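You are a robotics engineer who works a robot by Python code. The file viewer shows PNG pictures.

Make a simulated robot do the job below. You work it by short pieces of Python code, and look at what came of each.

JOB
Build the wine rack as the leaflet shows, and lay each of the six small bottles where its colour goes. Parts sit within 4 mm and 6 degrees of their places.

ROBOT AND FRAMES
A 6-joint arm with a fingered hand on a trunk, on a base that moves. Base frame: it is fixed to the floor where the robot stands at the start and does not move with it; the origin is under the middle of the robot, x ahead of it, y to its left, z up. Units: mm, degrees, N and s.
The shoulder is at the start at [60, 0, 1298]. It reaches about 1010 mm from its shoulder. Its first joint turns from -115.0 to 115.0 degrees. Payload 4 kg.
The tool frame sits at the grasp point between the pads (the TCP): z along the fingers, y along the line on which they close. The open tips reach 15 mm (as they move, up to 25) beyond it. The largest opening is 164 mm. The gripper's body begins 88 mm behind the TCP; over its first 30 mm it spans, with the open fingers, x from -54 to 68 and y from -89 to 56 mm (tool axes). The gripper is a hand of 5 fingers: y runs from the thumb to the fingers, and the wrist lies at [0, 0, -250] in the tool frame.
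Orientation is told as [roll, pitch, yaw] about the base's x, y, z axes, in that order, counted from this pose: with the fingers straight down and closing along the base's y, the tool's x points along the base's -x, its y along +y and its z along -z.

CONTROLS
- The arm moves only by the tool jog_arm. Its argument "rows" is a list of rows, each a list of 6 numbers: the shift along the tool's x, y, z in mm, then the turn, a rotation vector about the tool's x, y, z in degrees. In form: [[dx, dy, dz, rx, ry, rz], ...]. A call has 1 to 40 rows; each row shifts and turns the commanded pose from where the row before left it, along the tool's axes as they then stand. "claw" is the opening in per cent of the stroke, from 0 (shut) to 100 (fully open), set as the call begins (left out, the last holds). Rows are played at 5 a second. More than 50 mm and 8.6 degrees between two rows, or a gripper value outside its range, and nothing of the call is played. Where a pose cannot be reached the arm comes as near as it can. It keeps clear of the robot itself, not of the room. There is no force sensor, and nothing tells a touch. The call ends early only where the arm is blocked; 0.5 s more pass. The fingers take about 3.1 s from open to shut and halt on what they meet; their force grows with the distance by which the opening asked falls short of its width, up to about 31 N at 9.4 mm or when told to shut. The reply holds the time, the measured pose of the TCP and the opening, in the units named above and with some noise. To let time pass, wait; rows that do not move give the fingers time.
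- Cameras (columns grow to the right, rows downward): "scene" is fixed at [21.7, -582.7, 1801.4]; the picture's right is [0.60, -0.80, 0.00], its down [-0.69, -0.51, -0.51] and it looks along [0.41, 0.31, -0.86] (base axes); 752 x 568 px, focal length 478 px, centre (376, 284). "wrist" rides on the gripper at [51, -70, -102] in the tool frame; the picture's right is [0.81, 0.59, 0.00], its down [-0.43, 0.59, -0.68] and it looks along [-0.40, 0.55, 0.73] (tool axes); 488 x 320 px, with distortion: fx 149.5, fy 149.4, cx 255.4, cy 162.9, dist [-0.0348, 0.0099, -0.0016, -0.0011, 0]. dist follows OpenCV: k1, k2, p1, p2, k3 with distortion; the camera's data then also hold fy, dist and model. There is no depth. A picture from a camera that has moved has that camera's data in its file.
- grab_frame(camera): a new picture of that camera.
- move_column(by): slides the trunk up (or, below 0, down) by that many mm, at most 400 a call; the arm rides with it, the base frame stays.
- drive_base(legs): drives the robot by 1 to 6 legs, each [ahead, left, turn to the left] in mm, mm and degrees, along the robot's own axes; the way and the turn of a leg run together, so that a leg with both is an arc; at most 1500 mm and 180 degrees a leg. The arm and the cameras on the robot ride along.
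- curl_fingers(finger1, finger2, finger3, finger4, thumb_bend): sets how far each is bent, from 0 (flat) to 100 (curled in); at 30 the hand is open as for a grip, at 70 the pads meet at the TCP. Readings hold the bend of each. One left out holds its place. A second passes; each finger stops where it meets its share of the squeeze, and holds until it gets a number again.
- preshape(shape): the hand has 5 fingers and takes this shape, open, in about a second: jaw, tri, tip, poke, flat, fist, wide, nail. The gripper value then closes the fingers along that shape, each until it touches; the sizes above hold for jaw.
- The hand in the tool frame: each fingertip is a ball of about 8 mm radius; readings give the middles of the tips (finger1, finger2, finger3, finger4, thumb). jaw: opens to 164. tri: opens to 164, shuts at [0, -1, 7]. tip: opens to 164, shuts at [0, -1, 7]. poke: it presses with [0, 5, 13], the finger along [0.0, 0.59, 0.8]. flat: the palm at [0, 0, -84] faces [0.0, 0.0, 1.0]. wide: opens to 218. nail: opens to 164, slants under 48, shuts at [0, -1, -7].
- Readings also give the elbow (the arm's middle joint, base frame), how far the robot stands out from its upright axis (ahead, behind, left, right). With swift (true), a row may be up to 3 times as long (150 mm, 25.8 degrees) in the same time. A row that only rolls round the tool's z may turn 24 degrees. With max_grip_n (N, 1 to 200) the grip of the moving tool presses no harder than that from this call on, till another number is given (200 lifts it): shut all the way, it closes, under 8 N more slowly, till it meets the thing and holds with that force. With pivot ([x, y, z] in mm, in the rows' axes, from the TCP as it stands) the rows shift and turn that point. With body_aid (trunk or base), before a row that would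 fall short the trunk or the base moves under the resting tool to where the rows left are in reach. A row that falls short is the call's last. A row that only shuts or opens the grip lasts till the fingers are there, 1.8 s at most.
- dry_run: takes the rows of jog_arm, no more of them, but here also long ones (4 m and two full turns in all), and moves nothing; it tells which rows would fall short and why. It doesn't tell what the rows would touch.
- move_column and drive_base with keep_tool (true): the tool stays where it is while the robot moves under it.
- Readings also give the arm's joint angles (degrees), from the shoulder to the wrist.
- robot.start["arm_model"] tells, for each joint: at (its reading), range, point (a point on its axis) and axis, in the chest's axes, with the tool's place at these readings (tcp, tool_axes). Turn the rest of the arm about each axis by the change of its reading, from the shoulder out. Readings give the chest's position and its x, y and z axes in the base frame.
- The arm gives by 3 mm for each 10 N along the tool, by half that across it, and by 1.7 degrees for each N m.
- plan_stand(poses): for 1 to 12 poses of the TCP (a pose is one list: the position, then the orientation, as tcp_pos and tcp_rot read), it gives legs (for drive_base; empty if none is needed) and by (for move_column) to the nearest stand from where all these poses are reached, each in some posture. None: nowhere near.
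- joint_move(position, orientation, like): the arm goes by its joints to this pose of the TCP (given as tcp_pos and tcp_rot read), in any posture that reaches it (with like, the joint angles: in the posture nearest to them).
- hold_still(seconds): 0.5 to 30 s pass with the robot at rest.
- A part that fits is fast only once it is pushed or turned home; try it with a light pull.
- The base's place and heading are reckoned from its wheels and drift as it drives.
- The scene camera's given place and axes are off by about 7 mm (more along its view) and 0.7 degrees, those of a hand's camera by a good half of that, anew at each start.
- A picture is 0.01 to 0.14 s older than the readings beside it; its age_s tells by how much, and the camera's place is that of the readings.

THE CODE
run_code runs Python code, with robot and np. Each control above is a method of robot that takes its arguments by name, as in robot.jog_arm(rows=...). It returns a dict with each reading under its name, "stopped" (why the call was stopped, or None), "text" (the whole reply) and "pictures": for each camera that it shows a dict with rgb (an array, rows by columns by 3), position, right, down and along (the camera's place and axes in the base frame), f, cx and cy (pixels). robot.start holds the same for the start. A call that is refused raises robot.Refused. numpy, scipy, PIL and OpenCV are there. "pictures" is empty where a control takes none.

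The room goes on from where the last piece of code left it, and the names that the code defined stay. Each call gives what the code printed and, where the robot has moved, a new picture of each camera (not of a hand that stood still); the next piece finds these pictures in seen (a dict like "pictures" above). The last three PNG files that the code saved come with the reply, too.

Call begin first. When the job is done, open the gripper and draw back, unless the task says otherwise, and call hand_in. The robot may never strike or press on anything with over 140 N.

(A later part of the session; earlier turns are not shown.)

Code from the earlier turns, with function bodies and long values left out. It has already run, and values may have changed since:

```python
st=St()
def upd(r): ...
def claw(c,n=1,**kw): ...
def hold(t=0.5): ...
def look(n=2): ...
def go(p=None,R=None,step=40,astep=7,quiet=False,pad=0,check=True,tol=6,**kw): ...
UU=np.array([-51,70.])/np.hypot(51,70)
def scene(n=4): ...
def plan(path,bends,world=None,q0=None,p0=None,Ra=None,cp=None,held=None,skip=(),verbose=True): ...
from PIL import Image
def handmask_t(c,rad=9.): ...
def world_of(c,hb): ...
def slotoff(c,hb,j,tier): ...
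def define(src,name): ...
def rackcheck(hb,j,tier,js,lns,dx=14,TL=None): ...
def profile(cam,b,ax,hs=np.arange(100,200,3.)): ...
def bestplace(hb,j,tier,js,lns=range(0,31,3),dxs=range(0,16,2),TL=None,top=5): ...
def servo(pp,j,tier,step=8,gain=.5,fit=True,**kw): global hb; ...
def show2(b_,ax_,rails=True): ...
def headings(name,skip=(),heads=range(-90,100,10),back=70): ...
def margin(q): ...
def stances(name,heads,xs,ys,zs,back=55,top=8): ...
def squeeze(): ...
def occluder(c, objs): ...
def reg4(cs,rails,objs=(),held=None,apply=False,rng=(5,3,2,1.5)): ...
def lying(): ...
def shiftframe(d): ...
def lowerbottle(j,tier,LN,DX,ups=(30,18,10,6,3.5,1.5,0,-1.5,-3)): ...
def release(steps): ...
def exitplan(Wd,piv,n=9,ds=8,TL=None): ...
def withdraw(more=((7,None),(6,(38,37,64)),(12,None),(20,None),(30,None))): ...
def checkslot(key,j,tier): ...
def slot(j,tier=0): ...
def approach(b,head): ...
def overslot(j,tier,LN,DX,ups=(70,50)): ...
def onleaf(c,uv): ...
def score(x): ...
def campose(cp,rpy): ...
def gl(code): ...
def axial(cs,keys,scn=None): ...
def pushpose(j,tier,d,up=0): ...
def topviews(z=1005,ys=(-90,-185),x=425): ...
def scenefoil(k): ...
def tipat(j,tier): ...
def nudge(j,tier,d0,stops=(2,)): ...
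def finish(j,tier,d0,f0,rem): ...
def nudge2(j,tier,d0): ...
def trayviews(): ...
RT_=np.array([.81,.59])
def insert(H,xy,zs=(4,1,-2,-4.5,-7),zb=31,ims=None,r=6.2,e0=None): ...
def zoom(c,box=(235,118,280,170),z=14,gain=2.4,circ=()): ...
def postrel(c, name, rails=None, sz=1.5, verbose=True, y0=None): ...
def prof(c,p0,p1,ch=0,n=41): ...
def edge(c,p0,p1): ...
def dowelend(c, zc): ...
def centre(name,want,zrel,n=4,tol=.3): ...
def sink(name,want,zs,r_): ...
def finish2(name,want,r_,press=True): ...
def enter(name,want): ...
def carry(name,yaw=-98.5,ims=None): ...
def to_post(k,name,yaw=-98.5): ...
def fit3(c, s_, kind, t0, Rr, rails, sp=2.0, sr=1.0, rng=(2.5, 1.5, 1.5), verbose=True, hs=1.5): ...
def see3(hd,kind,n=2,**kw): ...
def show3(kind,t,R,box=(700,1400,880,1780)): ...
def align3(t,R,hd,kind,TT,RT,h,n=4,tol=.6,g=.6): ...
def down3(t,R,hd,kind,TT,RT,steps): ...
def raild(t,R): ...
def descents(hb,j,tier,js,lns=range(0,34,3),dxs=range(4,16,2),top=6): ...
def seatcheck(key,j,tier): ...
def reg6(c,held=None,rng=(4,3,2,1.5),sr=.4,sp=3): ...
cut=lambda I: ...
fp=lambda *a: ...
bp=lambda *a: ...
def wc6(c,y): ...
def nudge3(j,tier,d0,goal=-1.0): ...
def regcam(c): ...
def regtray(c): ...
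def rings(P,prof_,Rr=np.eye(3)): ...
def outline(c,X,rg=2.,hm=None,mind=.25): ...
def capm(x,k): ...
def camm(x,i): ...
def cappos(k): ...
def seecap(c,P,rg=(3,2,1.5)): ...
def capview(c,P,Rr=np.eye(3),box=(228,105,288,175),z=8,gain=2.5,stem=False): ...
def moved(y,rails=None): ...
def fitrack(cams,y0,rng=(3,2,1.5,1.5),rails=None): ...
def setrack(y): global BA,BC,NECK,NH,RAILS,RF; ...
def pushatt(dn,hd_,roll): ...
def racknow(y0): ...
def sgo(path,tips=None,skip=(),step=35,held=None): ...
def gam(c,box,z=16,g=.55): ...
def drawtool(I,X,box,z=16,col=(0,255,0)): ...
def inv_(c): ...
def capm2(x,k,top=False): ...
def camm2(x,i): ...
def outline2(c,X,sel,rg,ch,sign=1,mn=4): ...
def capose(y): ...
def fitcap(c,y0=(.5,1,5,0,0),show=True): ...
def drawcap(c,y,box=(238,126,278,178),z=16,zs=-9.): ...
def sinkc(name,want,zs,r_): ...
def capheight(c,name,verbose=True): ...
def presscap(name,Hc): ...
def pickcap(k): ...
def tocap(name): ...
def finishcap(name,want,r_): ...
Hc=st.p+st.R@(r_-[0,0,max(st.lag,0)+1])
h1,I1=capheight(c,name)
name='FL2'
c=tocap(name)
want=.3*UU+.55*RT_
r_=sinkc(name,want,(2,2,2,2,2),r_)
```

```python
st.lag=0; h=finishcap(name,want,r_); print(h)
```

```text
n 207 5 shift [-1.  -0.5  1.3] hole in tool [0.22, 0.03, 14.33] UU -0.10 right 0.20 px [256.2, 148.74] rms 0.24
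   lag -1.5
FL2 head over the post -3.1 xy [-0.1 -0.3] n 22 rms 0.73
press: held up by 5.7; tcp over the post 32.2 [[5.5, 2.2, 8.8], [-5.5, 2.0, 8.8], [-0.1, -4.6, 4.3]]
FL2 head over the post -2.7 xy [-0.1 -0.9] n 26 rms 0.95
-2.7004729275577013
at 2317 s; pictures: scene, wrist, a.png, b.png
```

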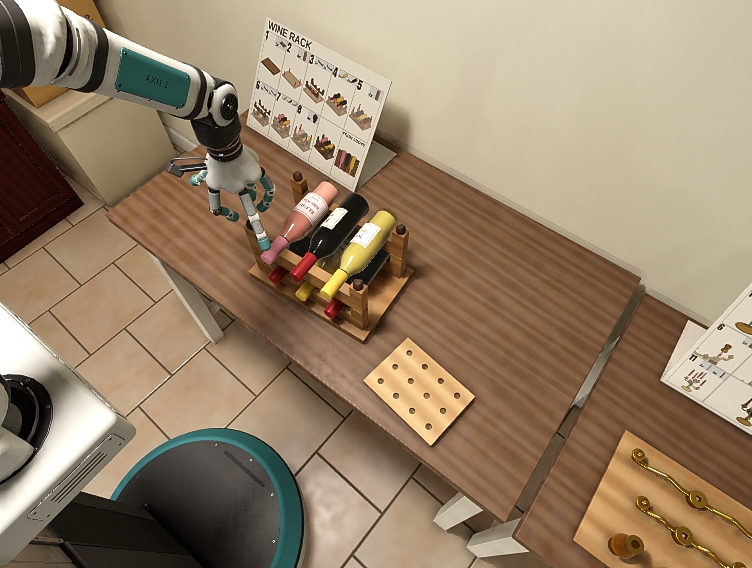

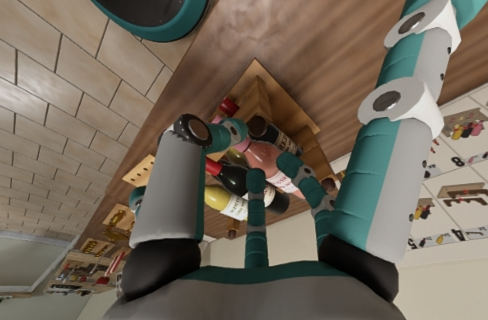

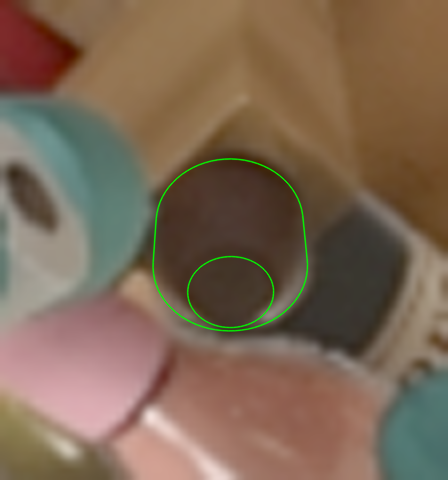

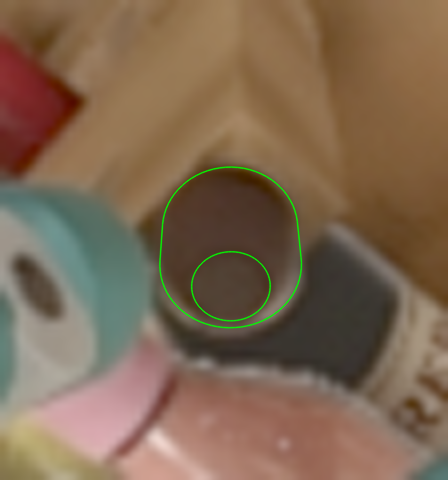

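```python
print(st.p, st.R.round(2))
sgo([(np.array([st.p[0],st.p[1],1085.]),st.R)],step=10)
```

```text
[ 379.5    4.6 1050.7] [[ 0.1  1.   0. ]
 [ 1.  -0.1  0. ]
 [ 0.   0.  -1. ]]
                k_=(f<-.35) if (kind=='end' and v@NECK>.35*np.linalg.norm(v)) else (f>.55)
                ss=np.arange(-7,7.01,.25); X=C+13.2*N[k_][:,None]+ss[None,:,None]*NECK; uv=proj(cam,X.reshape(-1,3)).reshape(-1,len(ss),2)
                g_=(uv.min((1,2))>2)&(uv[...,0].max(1)<img.shape[1]-3)&(uv[...,1].max(1)<img.shape[0]-3)&((X[:,0]-cam['position'])@camR(cam)[:,2]>10); uv=uv[g_]
                if len(uv): ii=np.round(uv).astype(int); uv=uv[~hm[ii[...,1],ii[...,0]].any(1)]
                if len(uv)<5: res_.append(np.nan); continue
                pr=np.stack([ndi.map_coordinates(img[...,ch],[uv[...,1],uv[...,0]],order=1) for ch in range(3)],-1).mean(0); g=np.linalg.norm(pr[4:]-pr[:-4],axis=1); i=g.argmax(); w=np.clip(g-.5*g.max(),0,None)*(np.abs(np.arange(len(g))-i)<10); res_.append(d0+(w*ss[2:-2]).sum()/w.sum())
            vals.append(res_)
        out[k]=np.array(vals); print(k,out[k].tolist() and np.round(out[k],1).tolist())
    return out

at 2318 s; pictures: scene, wrist
```

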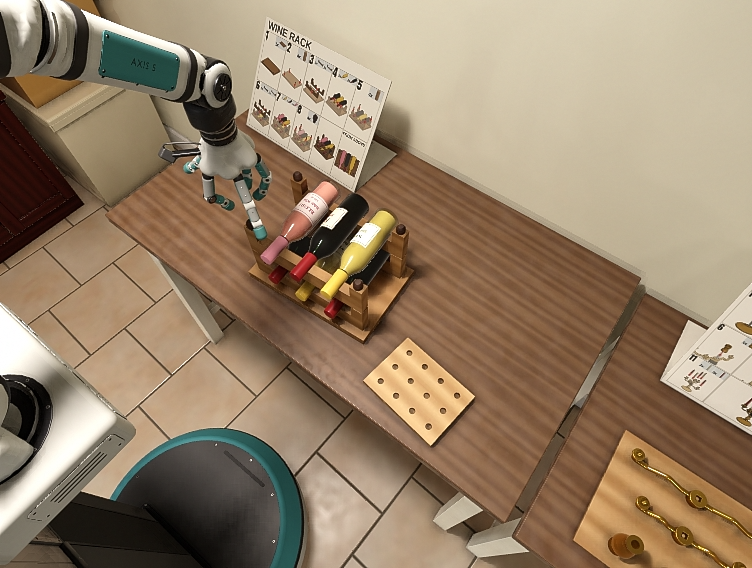

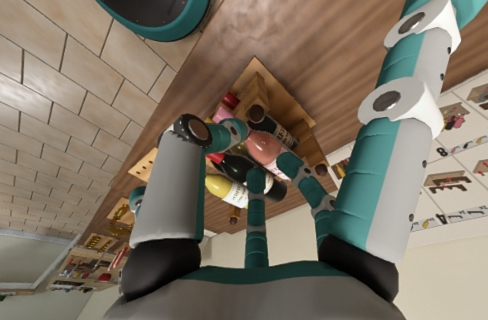

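```python
upd(robot.preshape(shape='jaw')); claw(3); hold(1.0)
print(st.r['fingertips'])
ok,_=plan([([425,-75,1085],[0,0,-50]),([425,-185,1085],[0,0,-50])],np.array(st.r['fingertips']),verbose=True); assert ok
cs=topviews(z=1085,ys=(-75,-185),x=425)
cr=[regcam(c) for c in cs]
o=axial(cr,['U1','U0','U-1'])
Image.fromarray(np.vstack([np.array(Image.fromarray(c['rgb']).resize((976,640),Image.BICUBIC)) for c in cs])).save('a.png')
```

```text
[[9.9, -4.5, 6.9], [6.6, 9.8, 7.9], [-7.2, 10.6, 8.0], [-8.9, -3.7, 6.9], [0.5, -12.5, 7.9]]
[ 425.  -75. 1085.] q [ -3.  32.  98.   0.  50. -37.] margin 31 (j6) err 0.0 dq 7 (68.5, 'th', 'topFL2')
[ 425. -185. 1085.] q [  8.  33.  97.   0.  50. -49.] margin 31 (j6) err 0.0 dq 2 (91.2, 'th', 'topFR2')
drift [0.2, 0.13, -0.3, -0.05] sd [0.06, 0.11, 0.21, 0.03] n [162, 26, 348, 58] rms 0.53
drift [-0.17, -0.68, 0.0, -0.05] sd [0.07, 0.13, 0.23, 0.04] n [149, 19, 328, 77] rms 0.47
U1 [[-0.3, 0.5], [3.2, 0.3]]
U0 [[1.1, 0.9], [1.7, 1.0]]
U-1 [[-0.9, -0.7], [-0.4, -0.4]]
at 2328 s; pictures: scene, wrist, a.png
```

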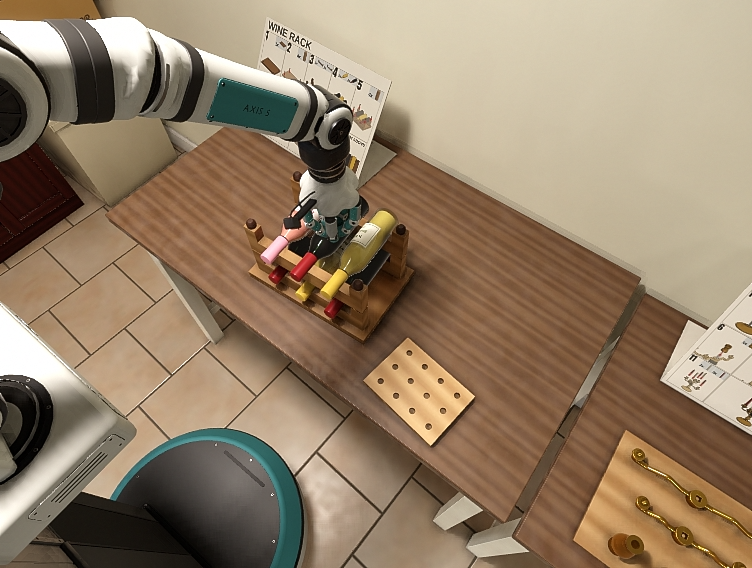

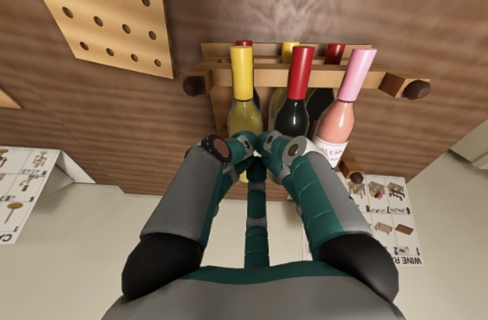

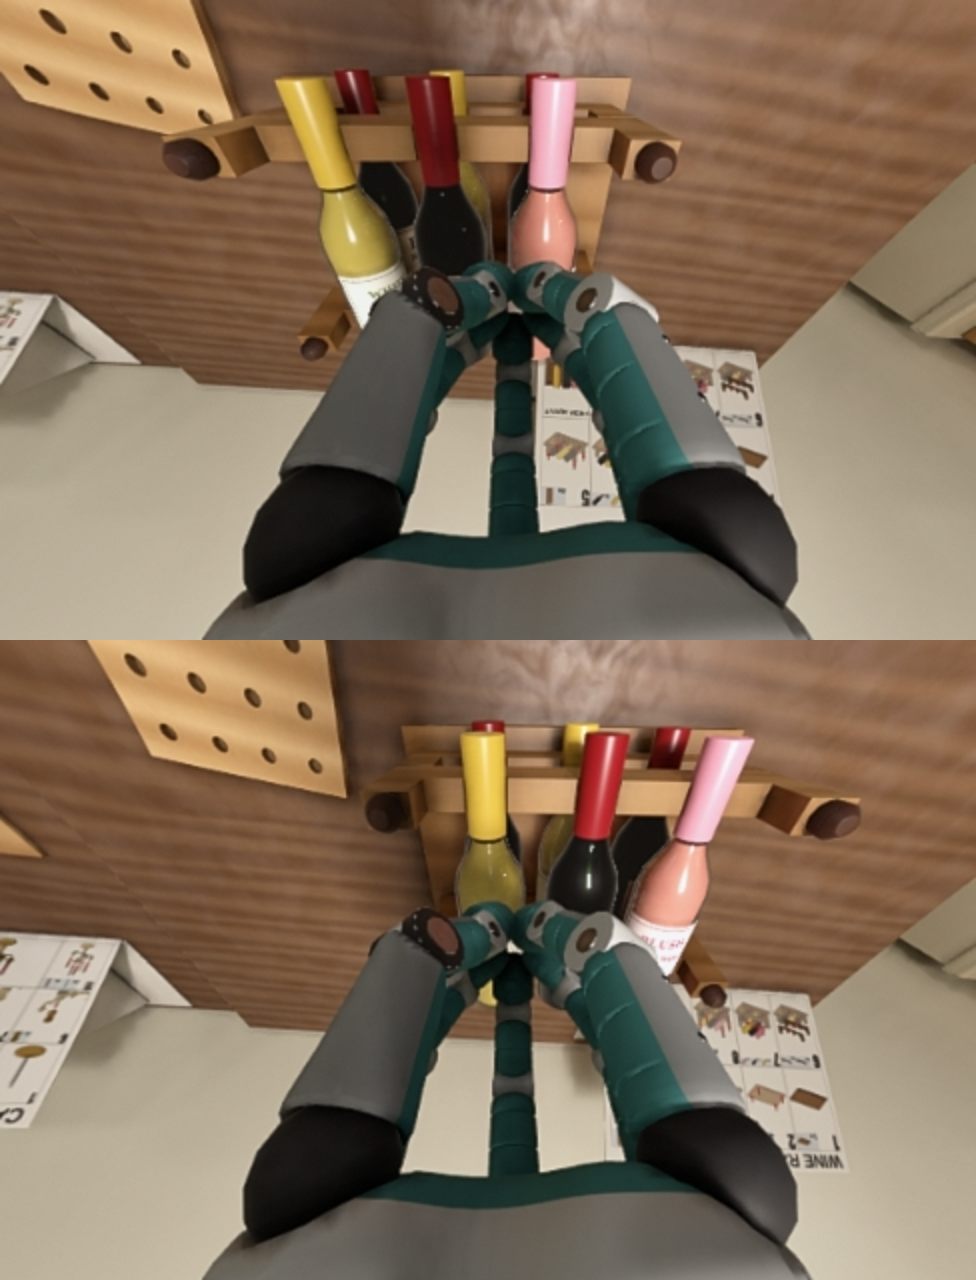

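```python
path=[([330,-185,1085],[0,0,-50]),([320,-170,1030],[0,0,-50]),([320,-85,1030],[0,0,-50])]
ok,_=plan(path,np.array(st.r['fingertips']),verbose=True)
```

```text
[ 330. -185. 1085.] q [ 10.  21. 116.   0.  43. -50.] margin 31 (j4) err 0.0 dq 5 (90.5, 'f4', 'topFR2')
[ 320. -170. 1030.] q [  8.  26. 119.   0.  35. -49.] margin 28 (j4) err 0.0 dq 3 (61.9, 'f2', 'U0')
[ 320.  -85. 1030.] q [ -3.  25. 120.   0.  35. -38.] margin 27 (j4) err 0.0 dq 3 (55.7, 'f3', 'U0')
at 2328 s; pictures: none, as the robot has not moved
```

```python
assert ok
go(*path[0],quiet=True); cs2=[]
for a in path[1:]:
    go(*a,quiet=True); cs2.append(look(3))
cr2=[regcam(c) for c in cs2]
o=axial(cr2,['L1','L0','L-1','U1','U0','U-1'])
Image.fromarray(np.vstack([np.array(Image.fromarray(c['rgb']).resize((976,640),Image.BICUBIC)) for c in cs2])).save('a.png')
```

```text
drift [0.02, -0.3, 0.88, 0.48] sd [0.16, 0.18, 0.29, 0.08] n [221, 142, 10] rms 0.47
drift [0.35, 0.32, 1.45, -0.18] sd [0.16, 0.17, 0.24, 0.06] n [245, 146, 55] rms 0.52
L1 [[-0.7, nan], [-0.1, nan]]
L0 [[0.2, nan], [0.4, nan]]
L-1 [[-0.0, nan], [0.4, -5.3]]
U1 [[-0.1, nan], [1.7, nan]]
U0 [[nan, nan], [0.6, nan]]
U-1 [[-2.6, nan], [-1.5, nan]]
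at 2332 s; pictures: scene, wrist, a.png
```

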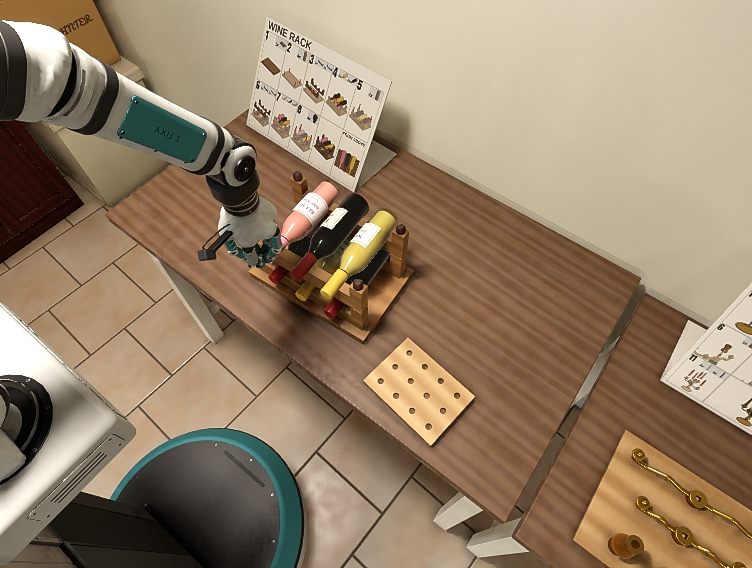

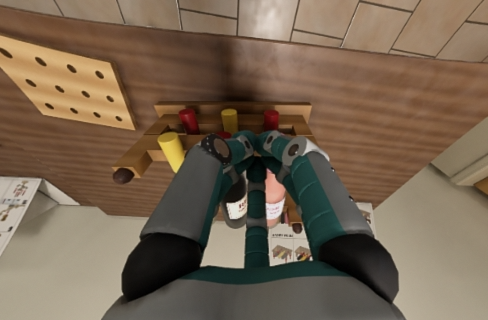

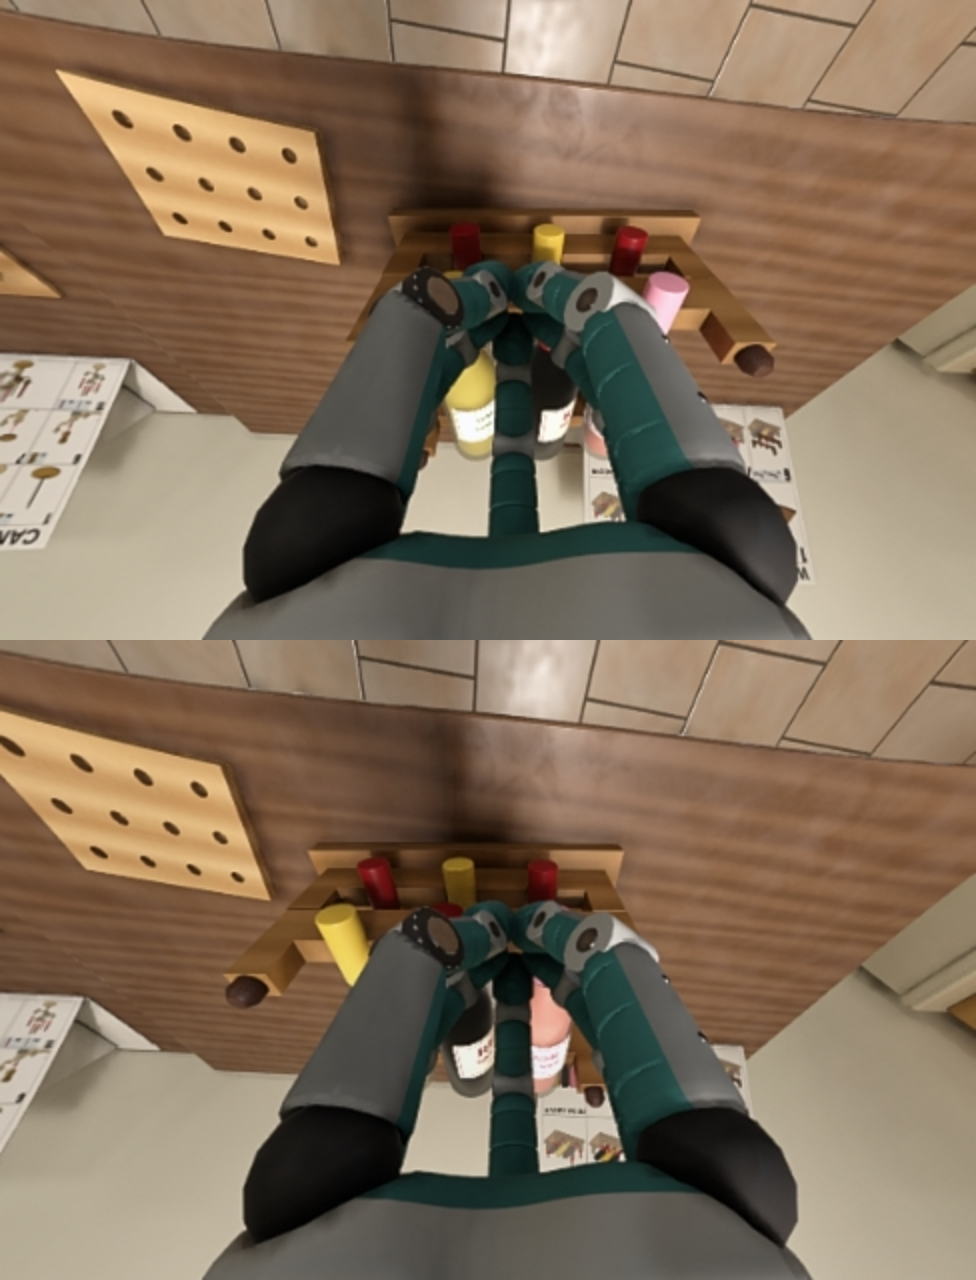

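```python
sgo([([300,-85,1110],[0,0,-50]),([230,-20,1130],[0,0,-50])])
claw(100); hold(2.5)
print('rack', st.rack, racknow(st.rack))
s=scene(4)
im=Image.fromarray(np.clip(s['rgb'],0,255).astype(np.uint8))
im.crop((235,160,425,350)).resize((1140,1140),Image.LANCZOS).save('a.png')
im.crop((235,10,405,200)).resize((1020,1140),Image.LANCZOS).save('b.png')
print(st.p, st.r['fingertips'])
```

```text
rack moved [ 0.1 -0.2 -0. ] [386, 169, 537, 433] rms 0.43
rack [ 0.6  0.6 -0.4] [ 0.7  0.3 -0.4]
[ 230.  -20. 1130.] [[85.8, -27.8, 6.5], [52.5, 73.2, 6.9], [-52.7, 73.4, 7.3], [-86.5, -28.3, 7.0], [-0.1, -89.8, 6.9]]
at 2340 s; pictures: scene, wrist, a.png, b.png
```

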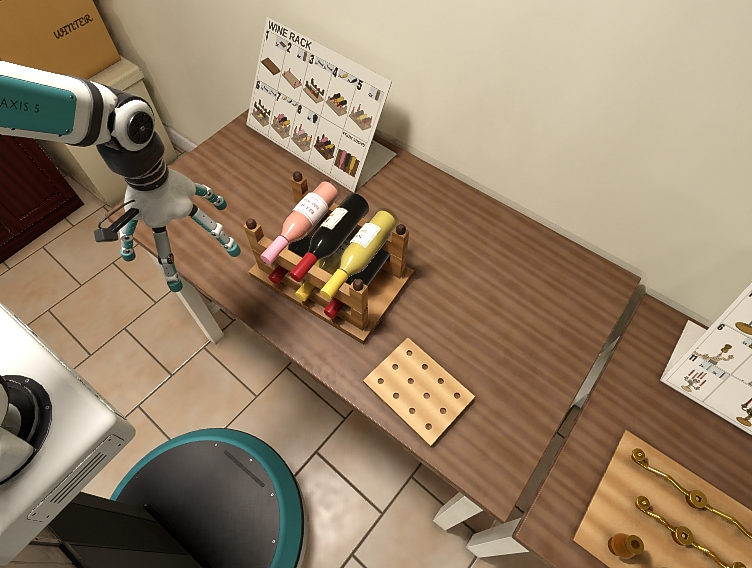

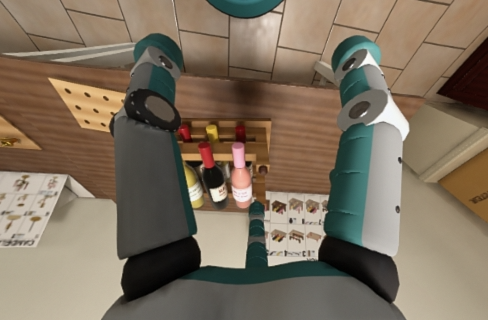

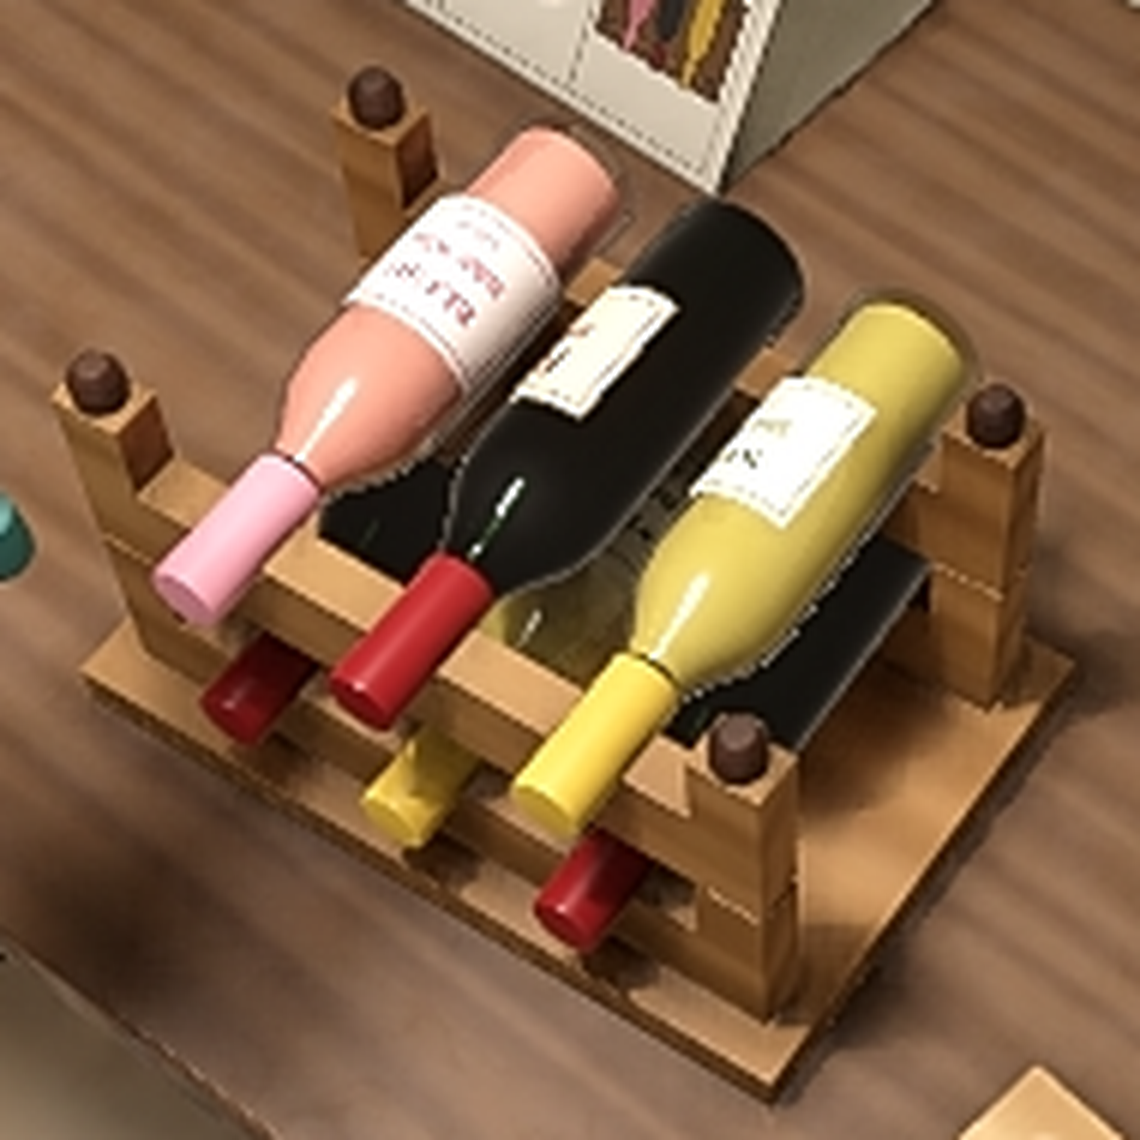

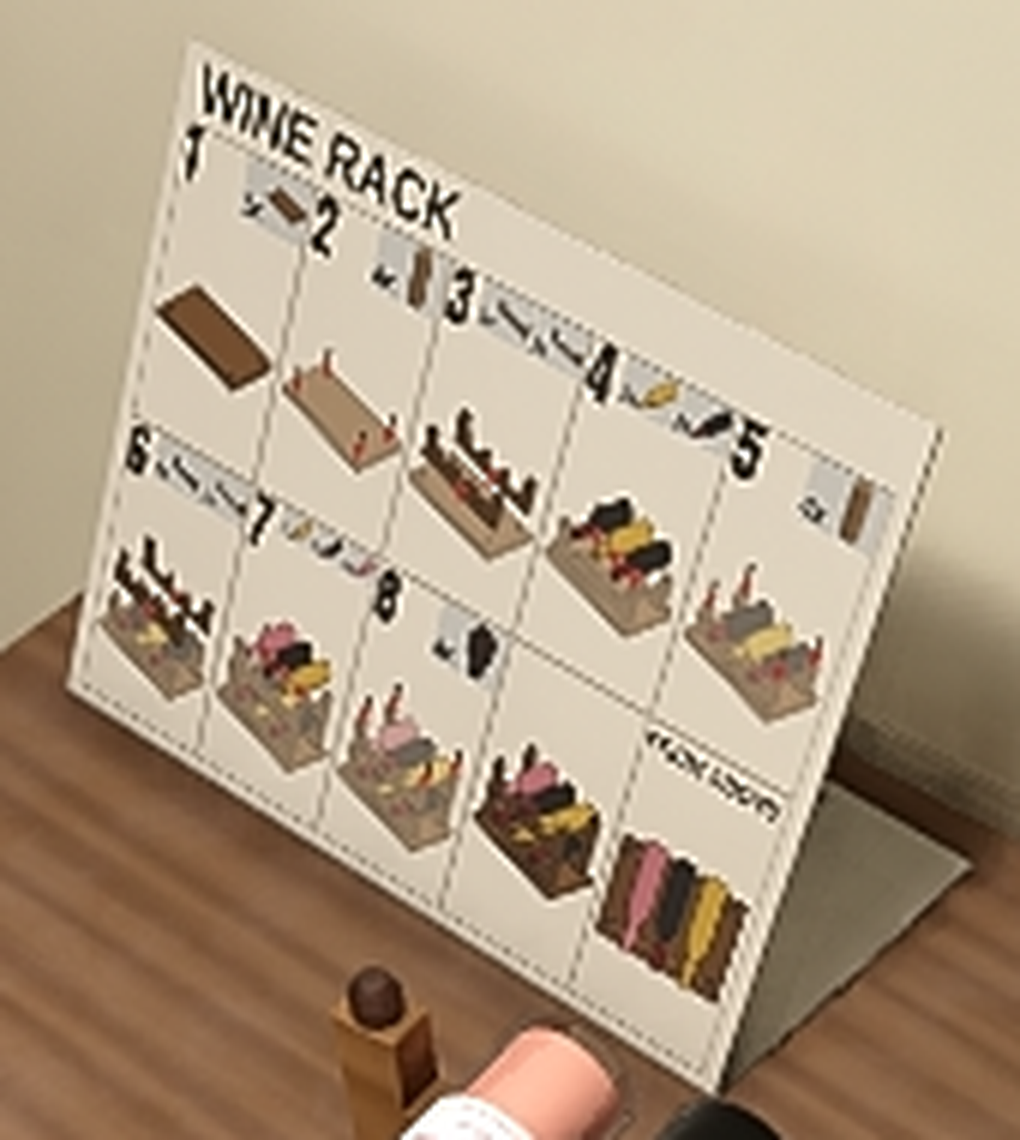

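```python
hold(5); s2=scene(3)
a=robot.start['pictures']['scene']['rgb'] if 'pictures' in robot.start else robot.start['scene']['rgb']
b=np.clip(s2['rgb'],0,255).astype(np.uint8)
d=np.abs(a.astype(float)-b).max(2)
Image.fromarray(np.vstack([np.hstack([a,b]),np.hstack([np.repeat(np.clip(d*3,0,255).astype(np.uint8)[...,None],3,2),((a.astype(float)+b)/2).astype(np.uint8)])])).save('a.png')
print('change in rack region over the wait', np.abs(s2['rgb'].astype(float)-s['rgb'])[160:350,250:425].mean())
```

```text
change in rack region over the wait 0.4703358395989975
at 2345 s; pictures: scene, wrist, a.png
```

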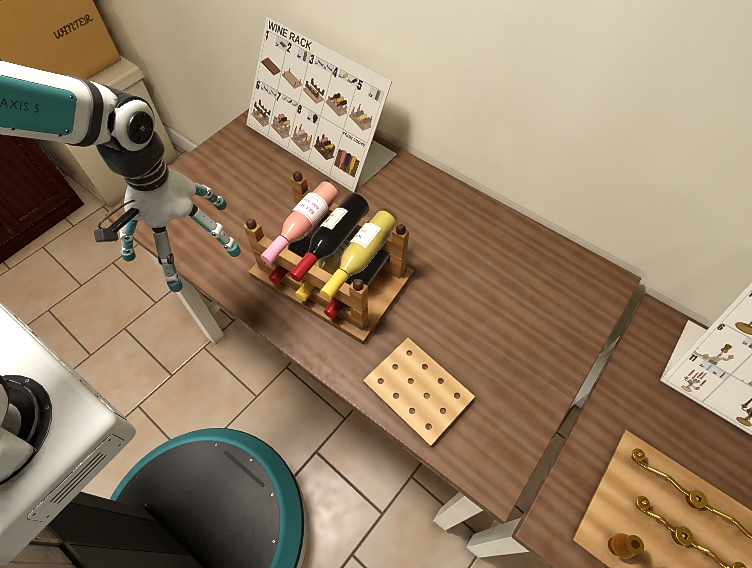

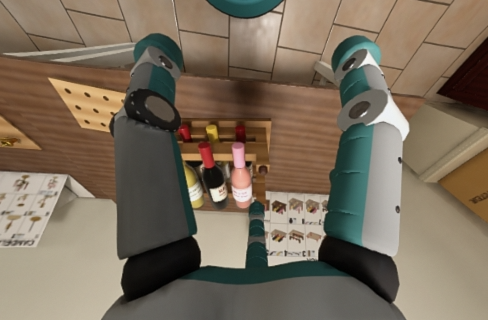

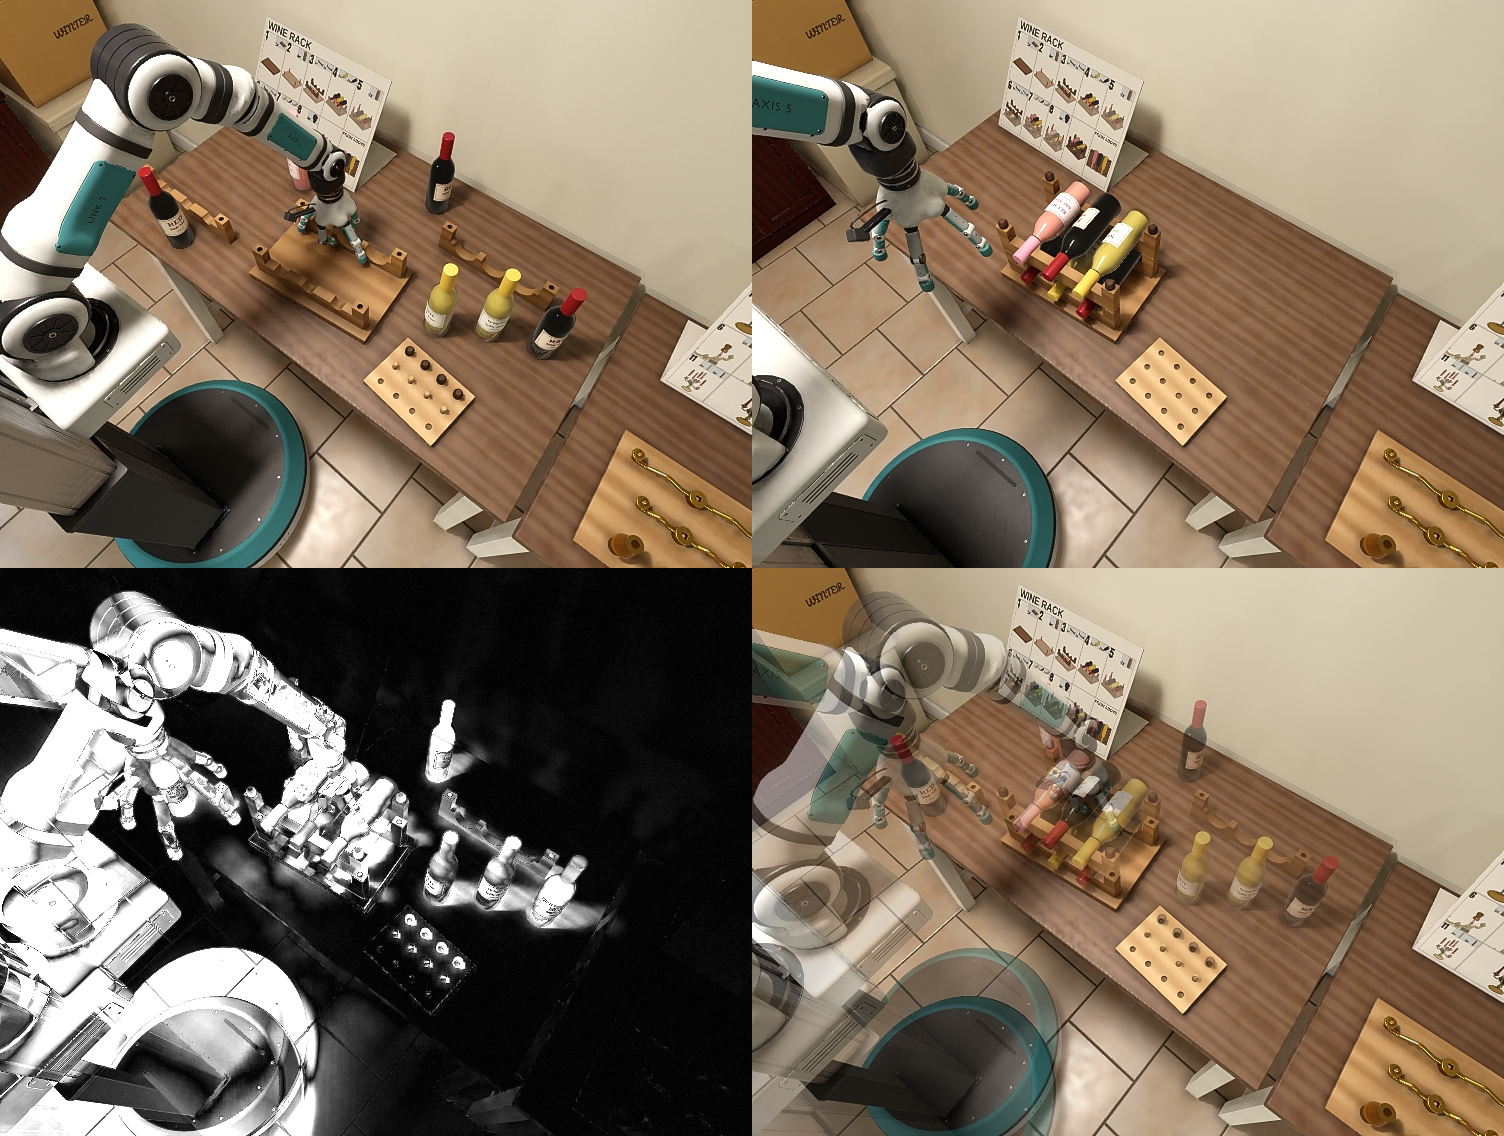

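Request:
hand_in()

```text
Handed in.
```

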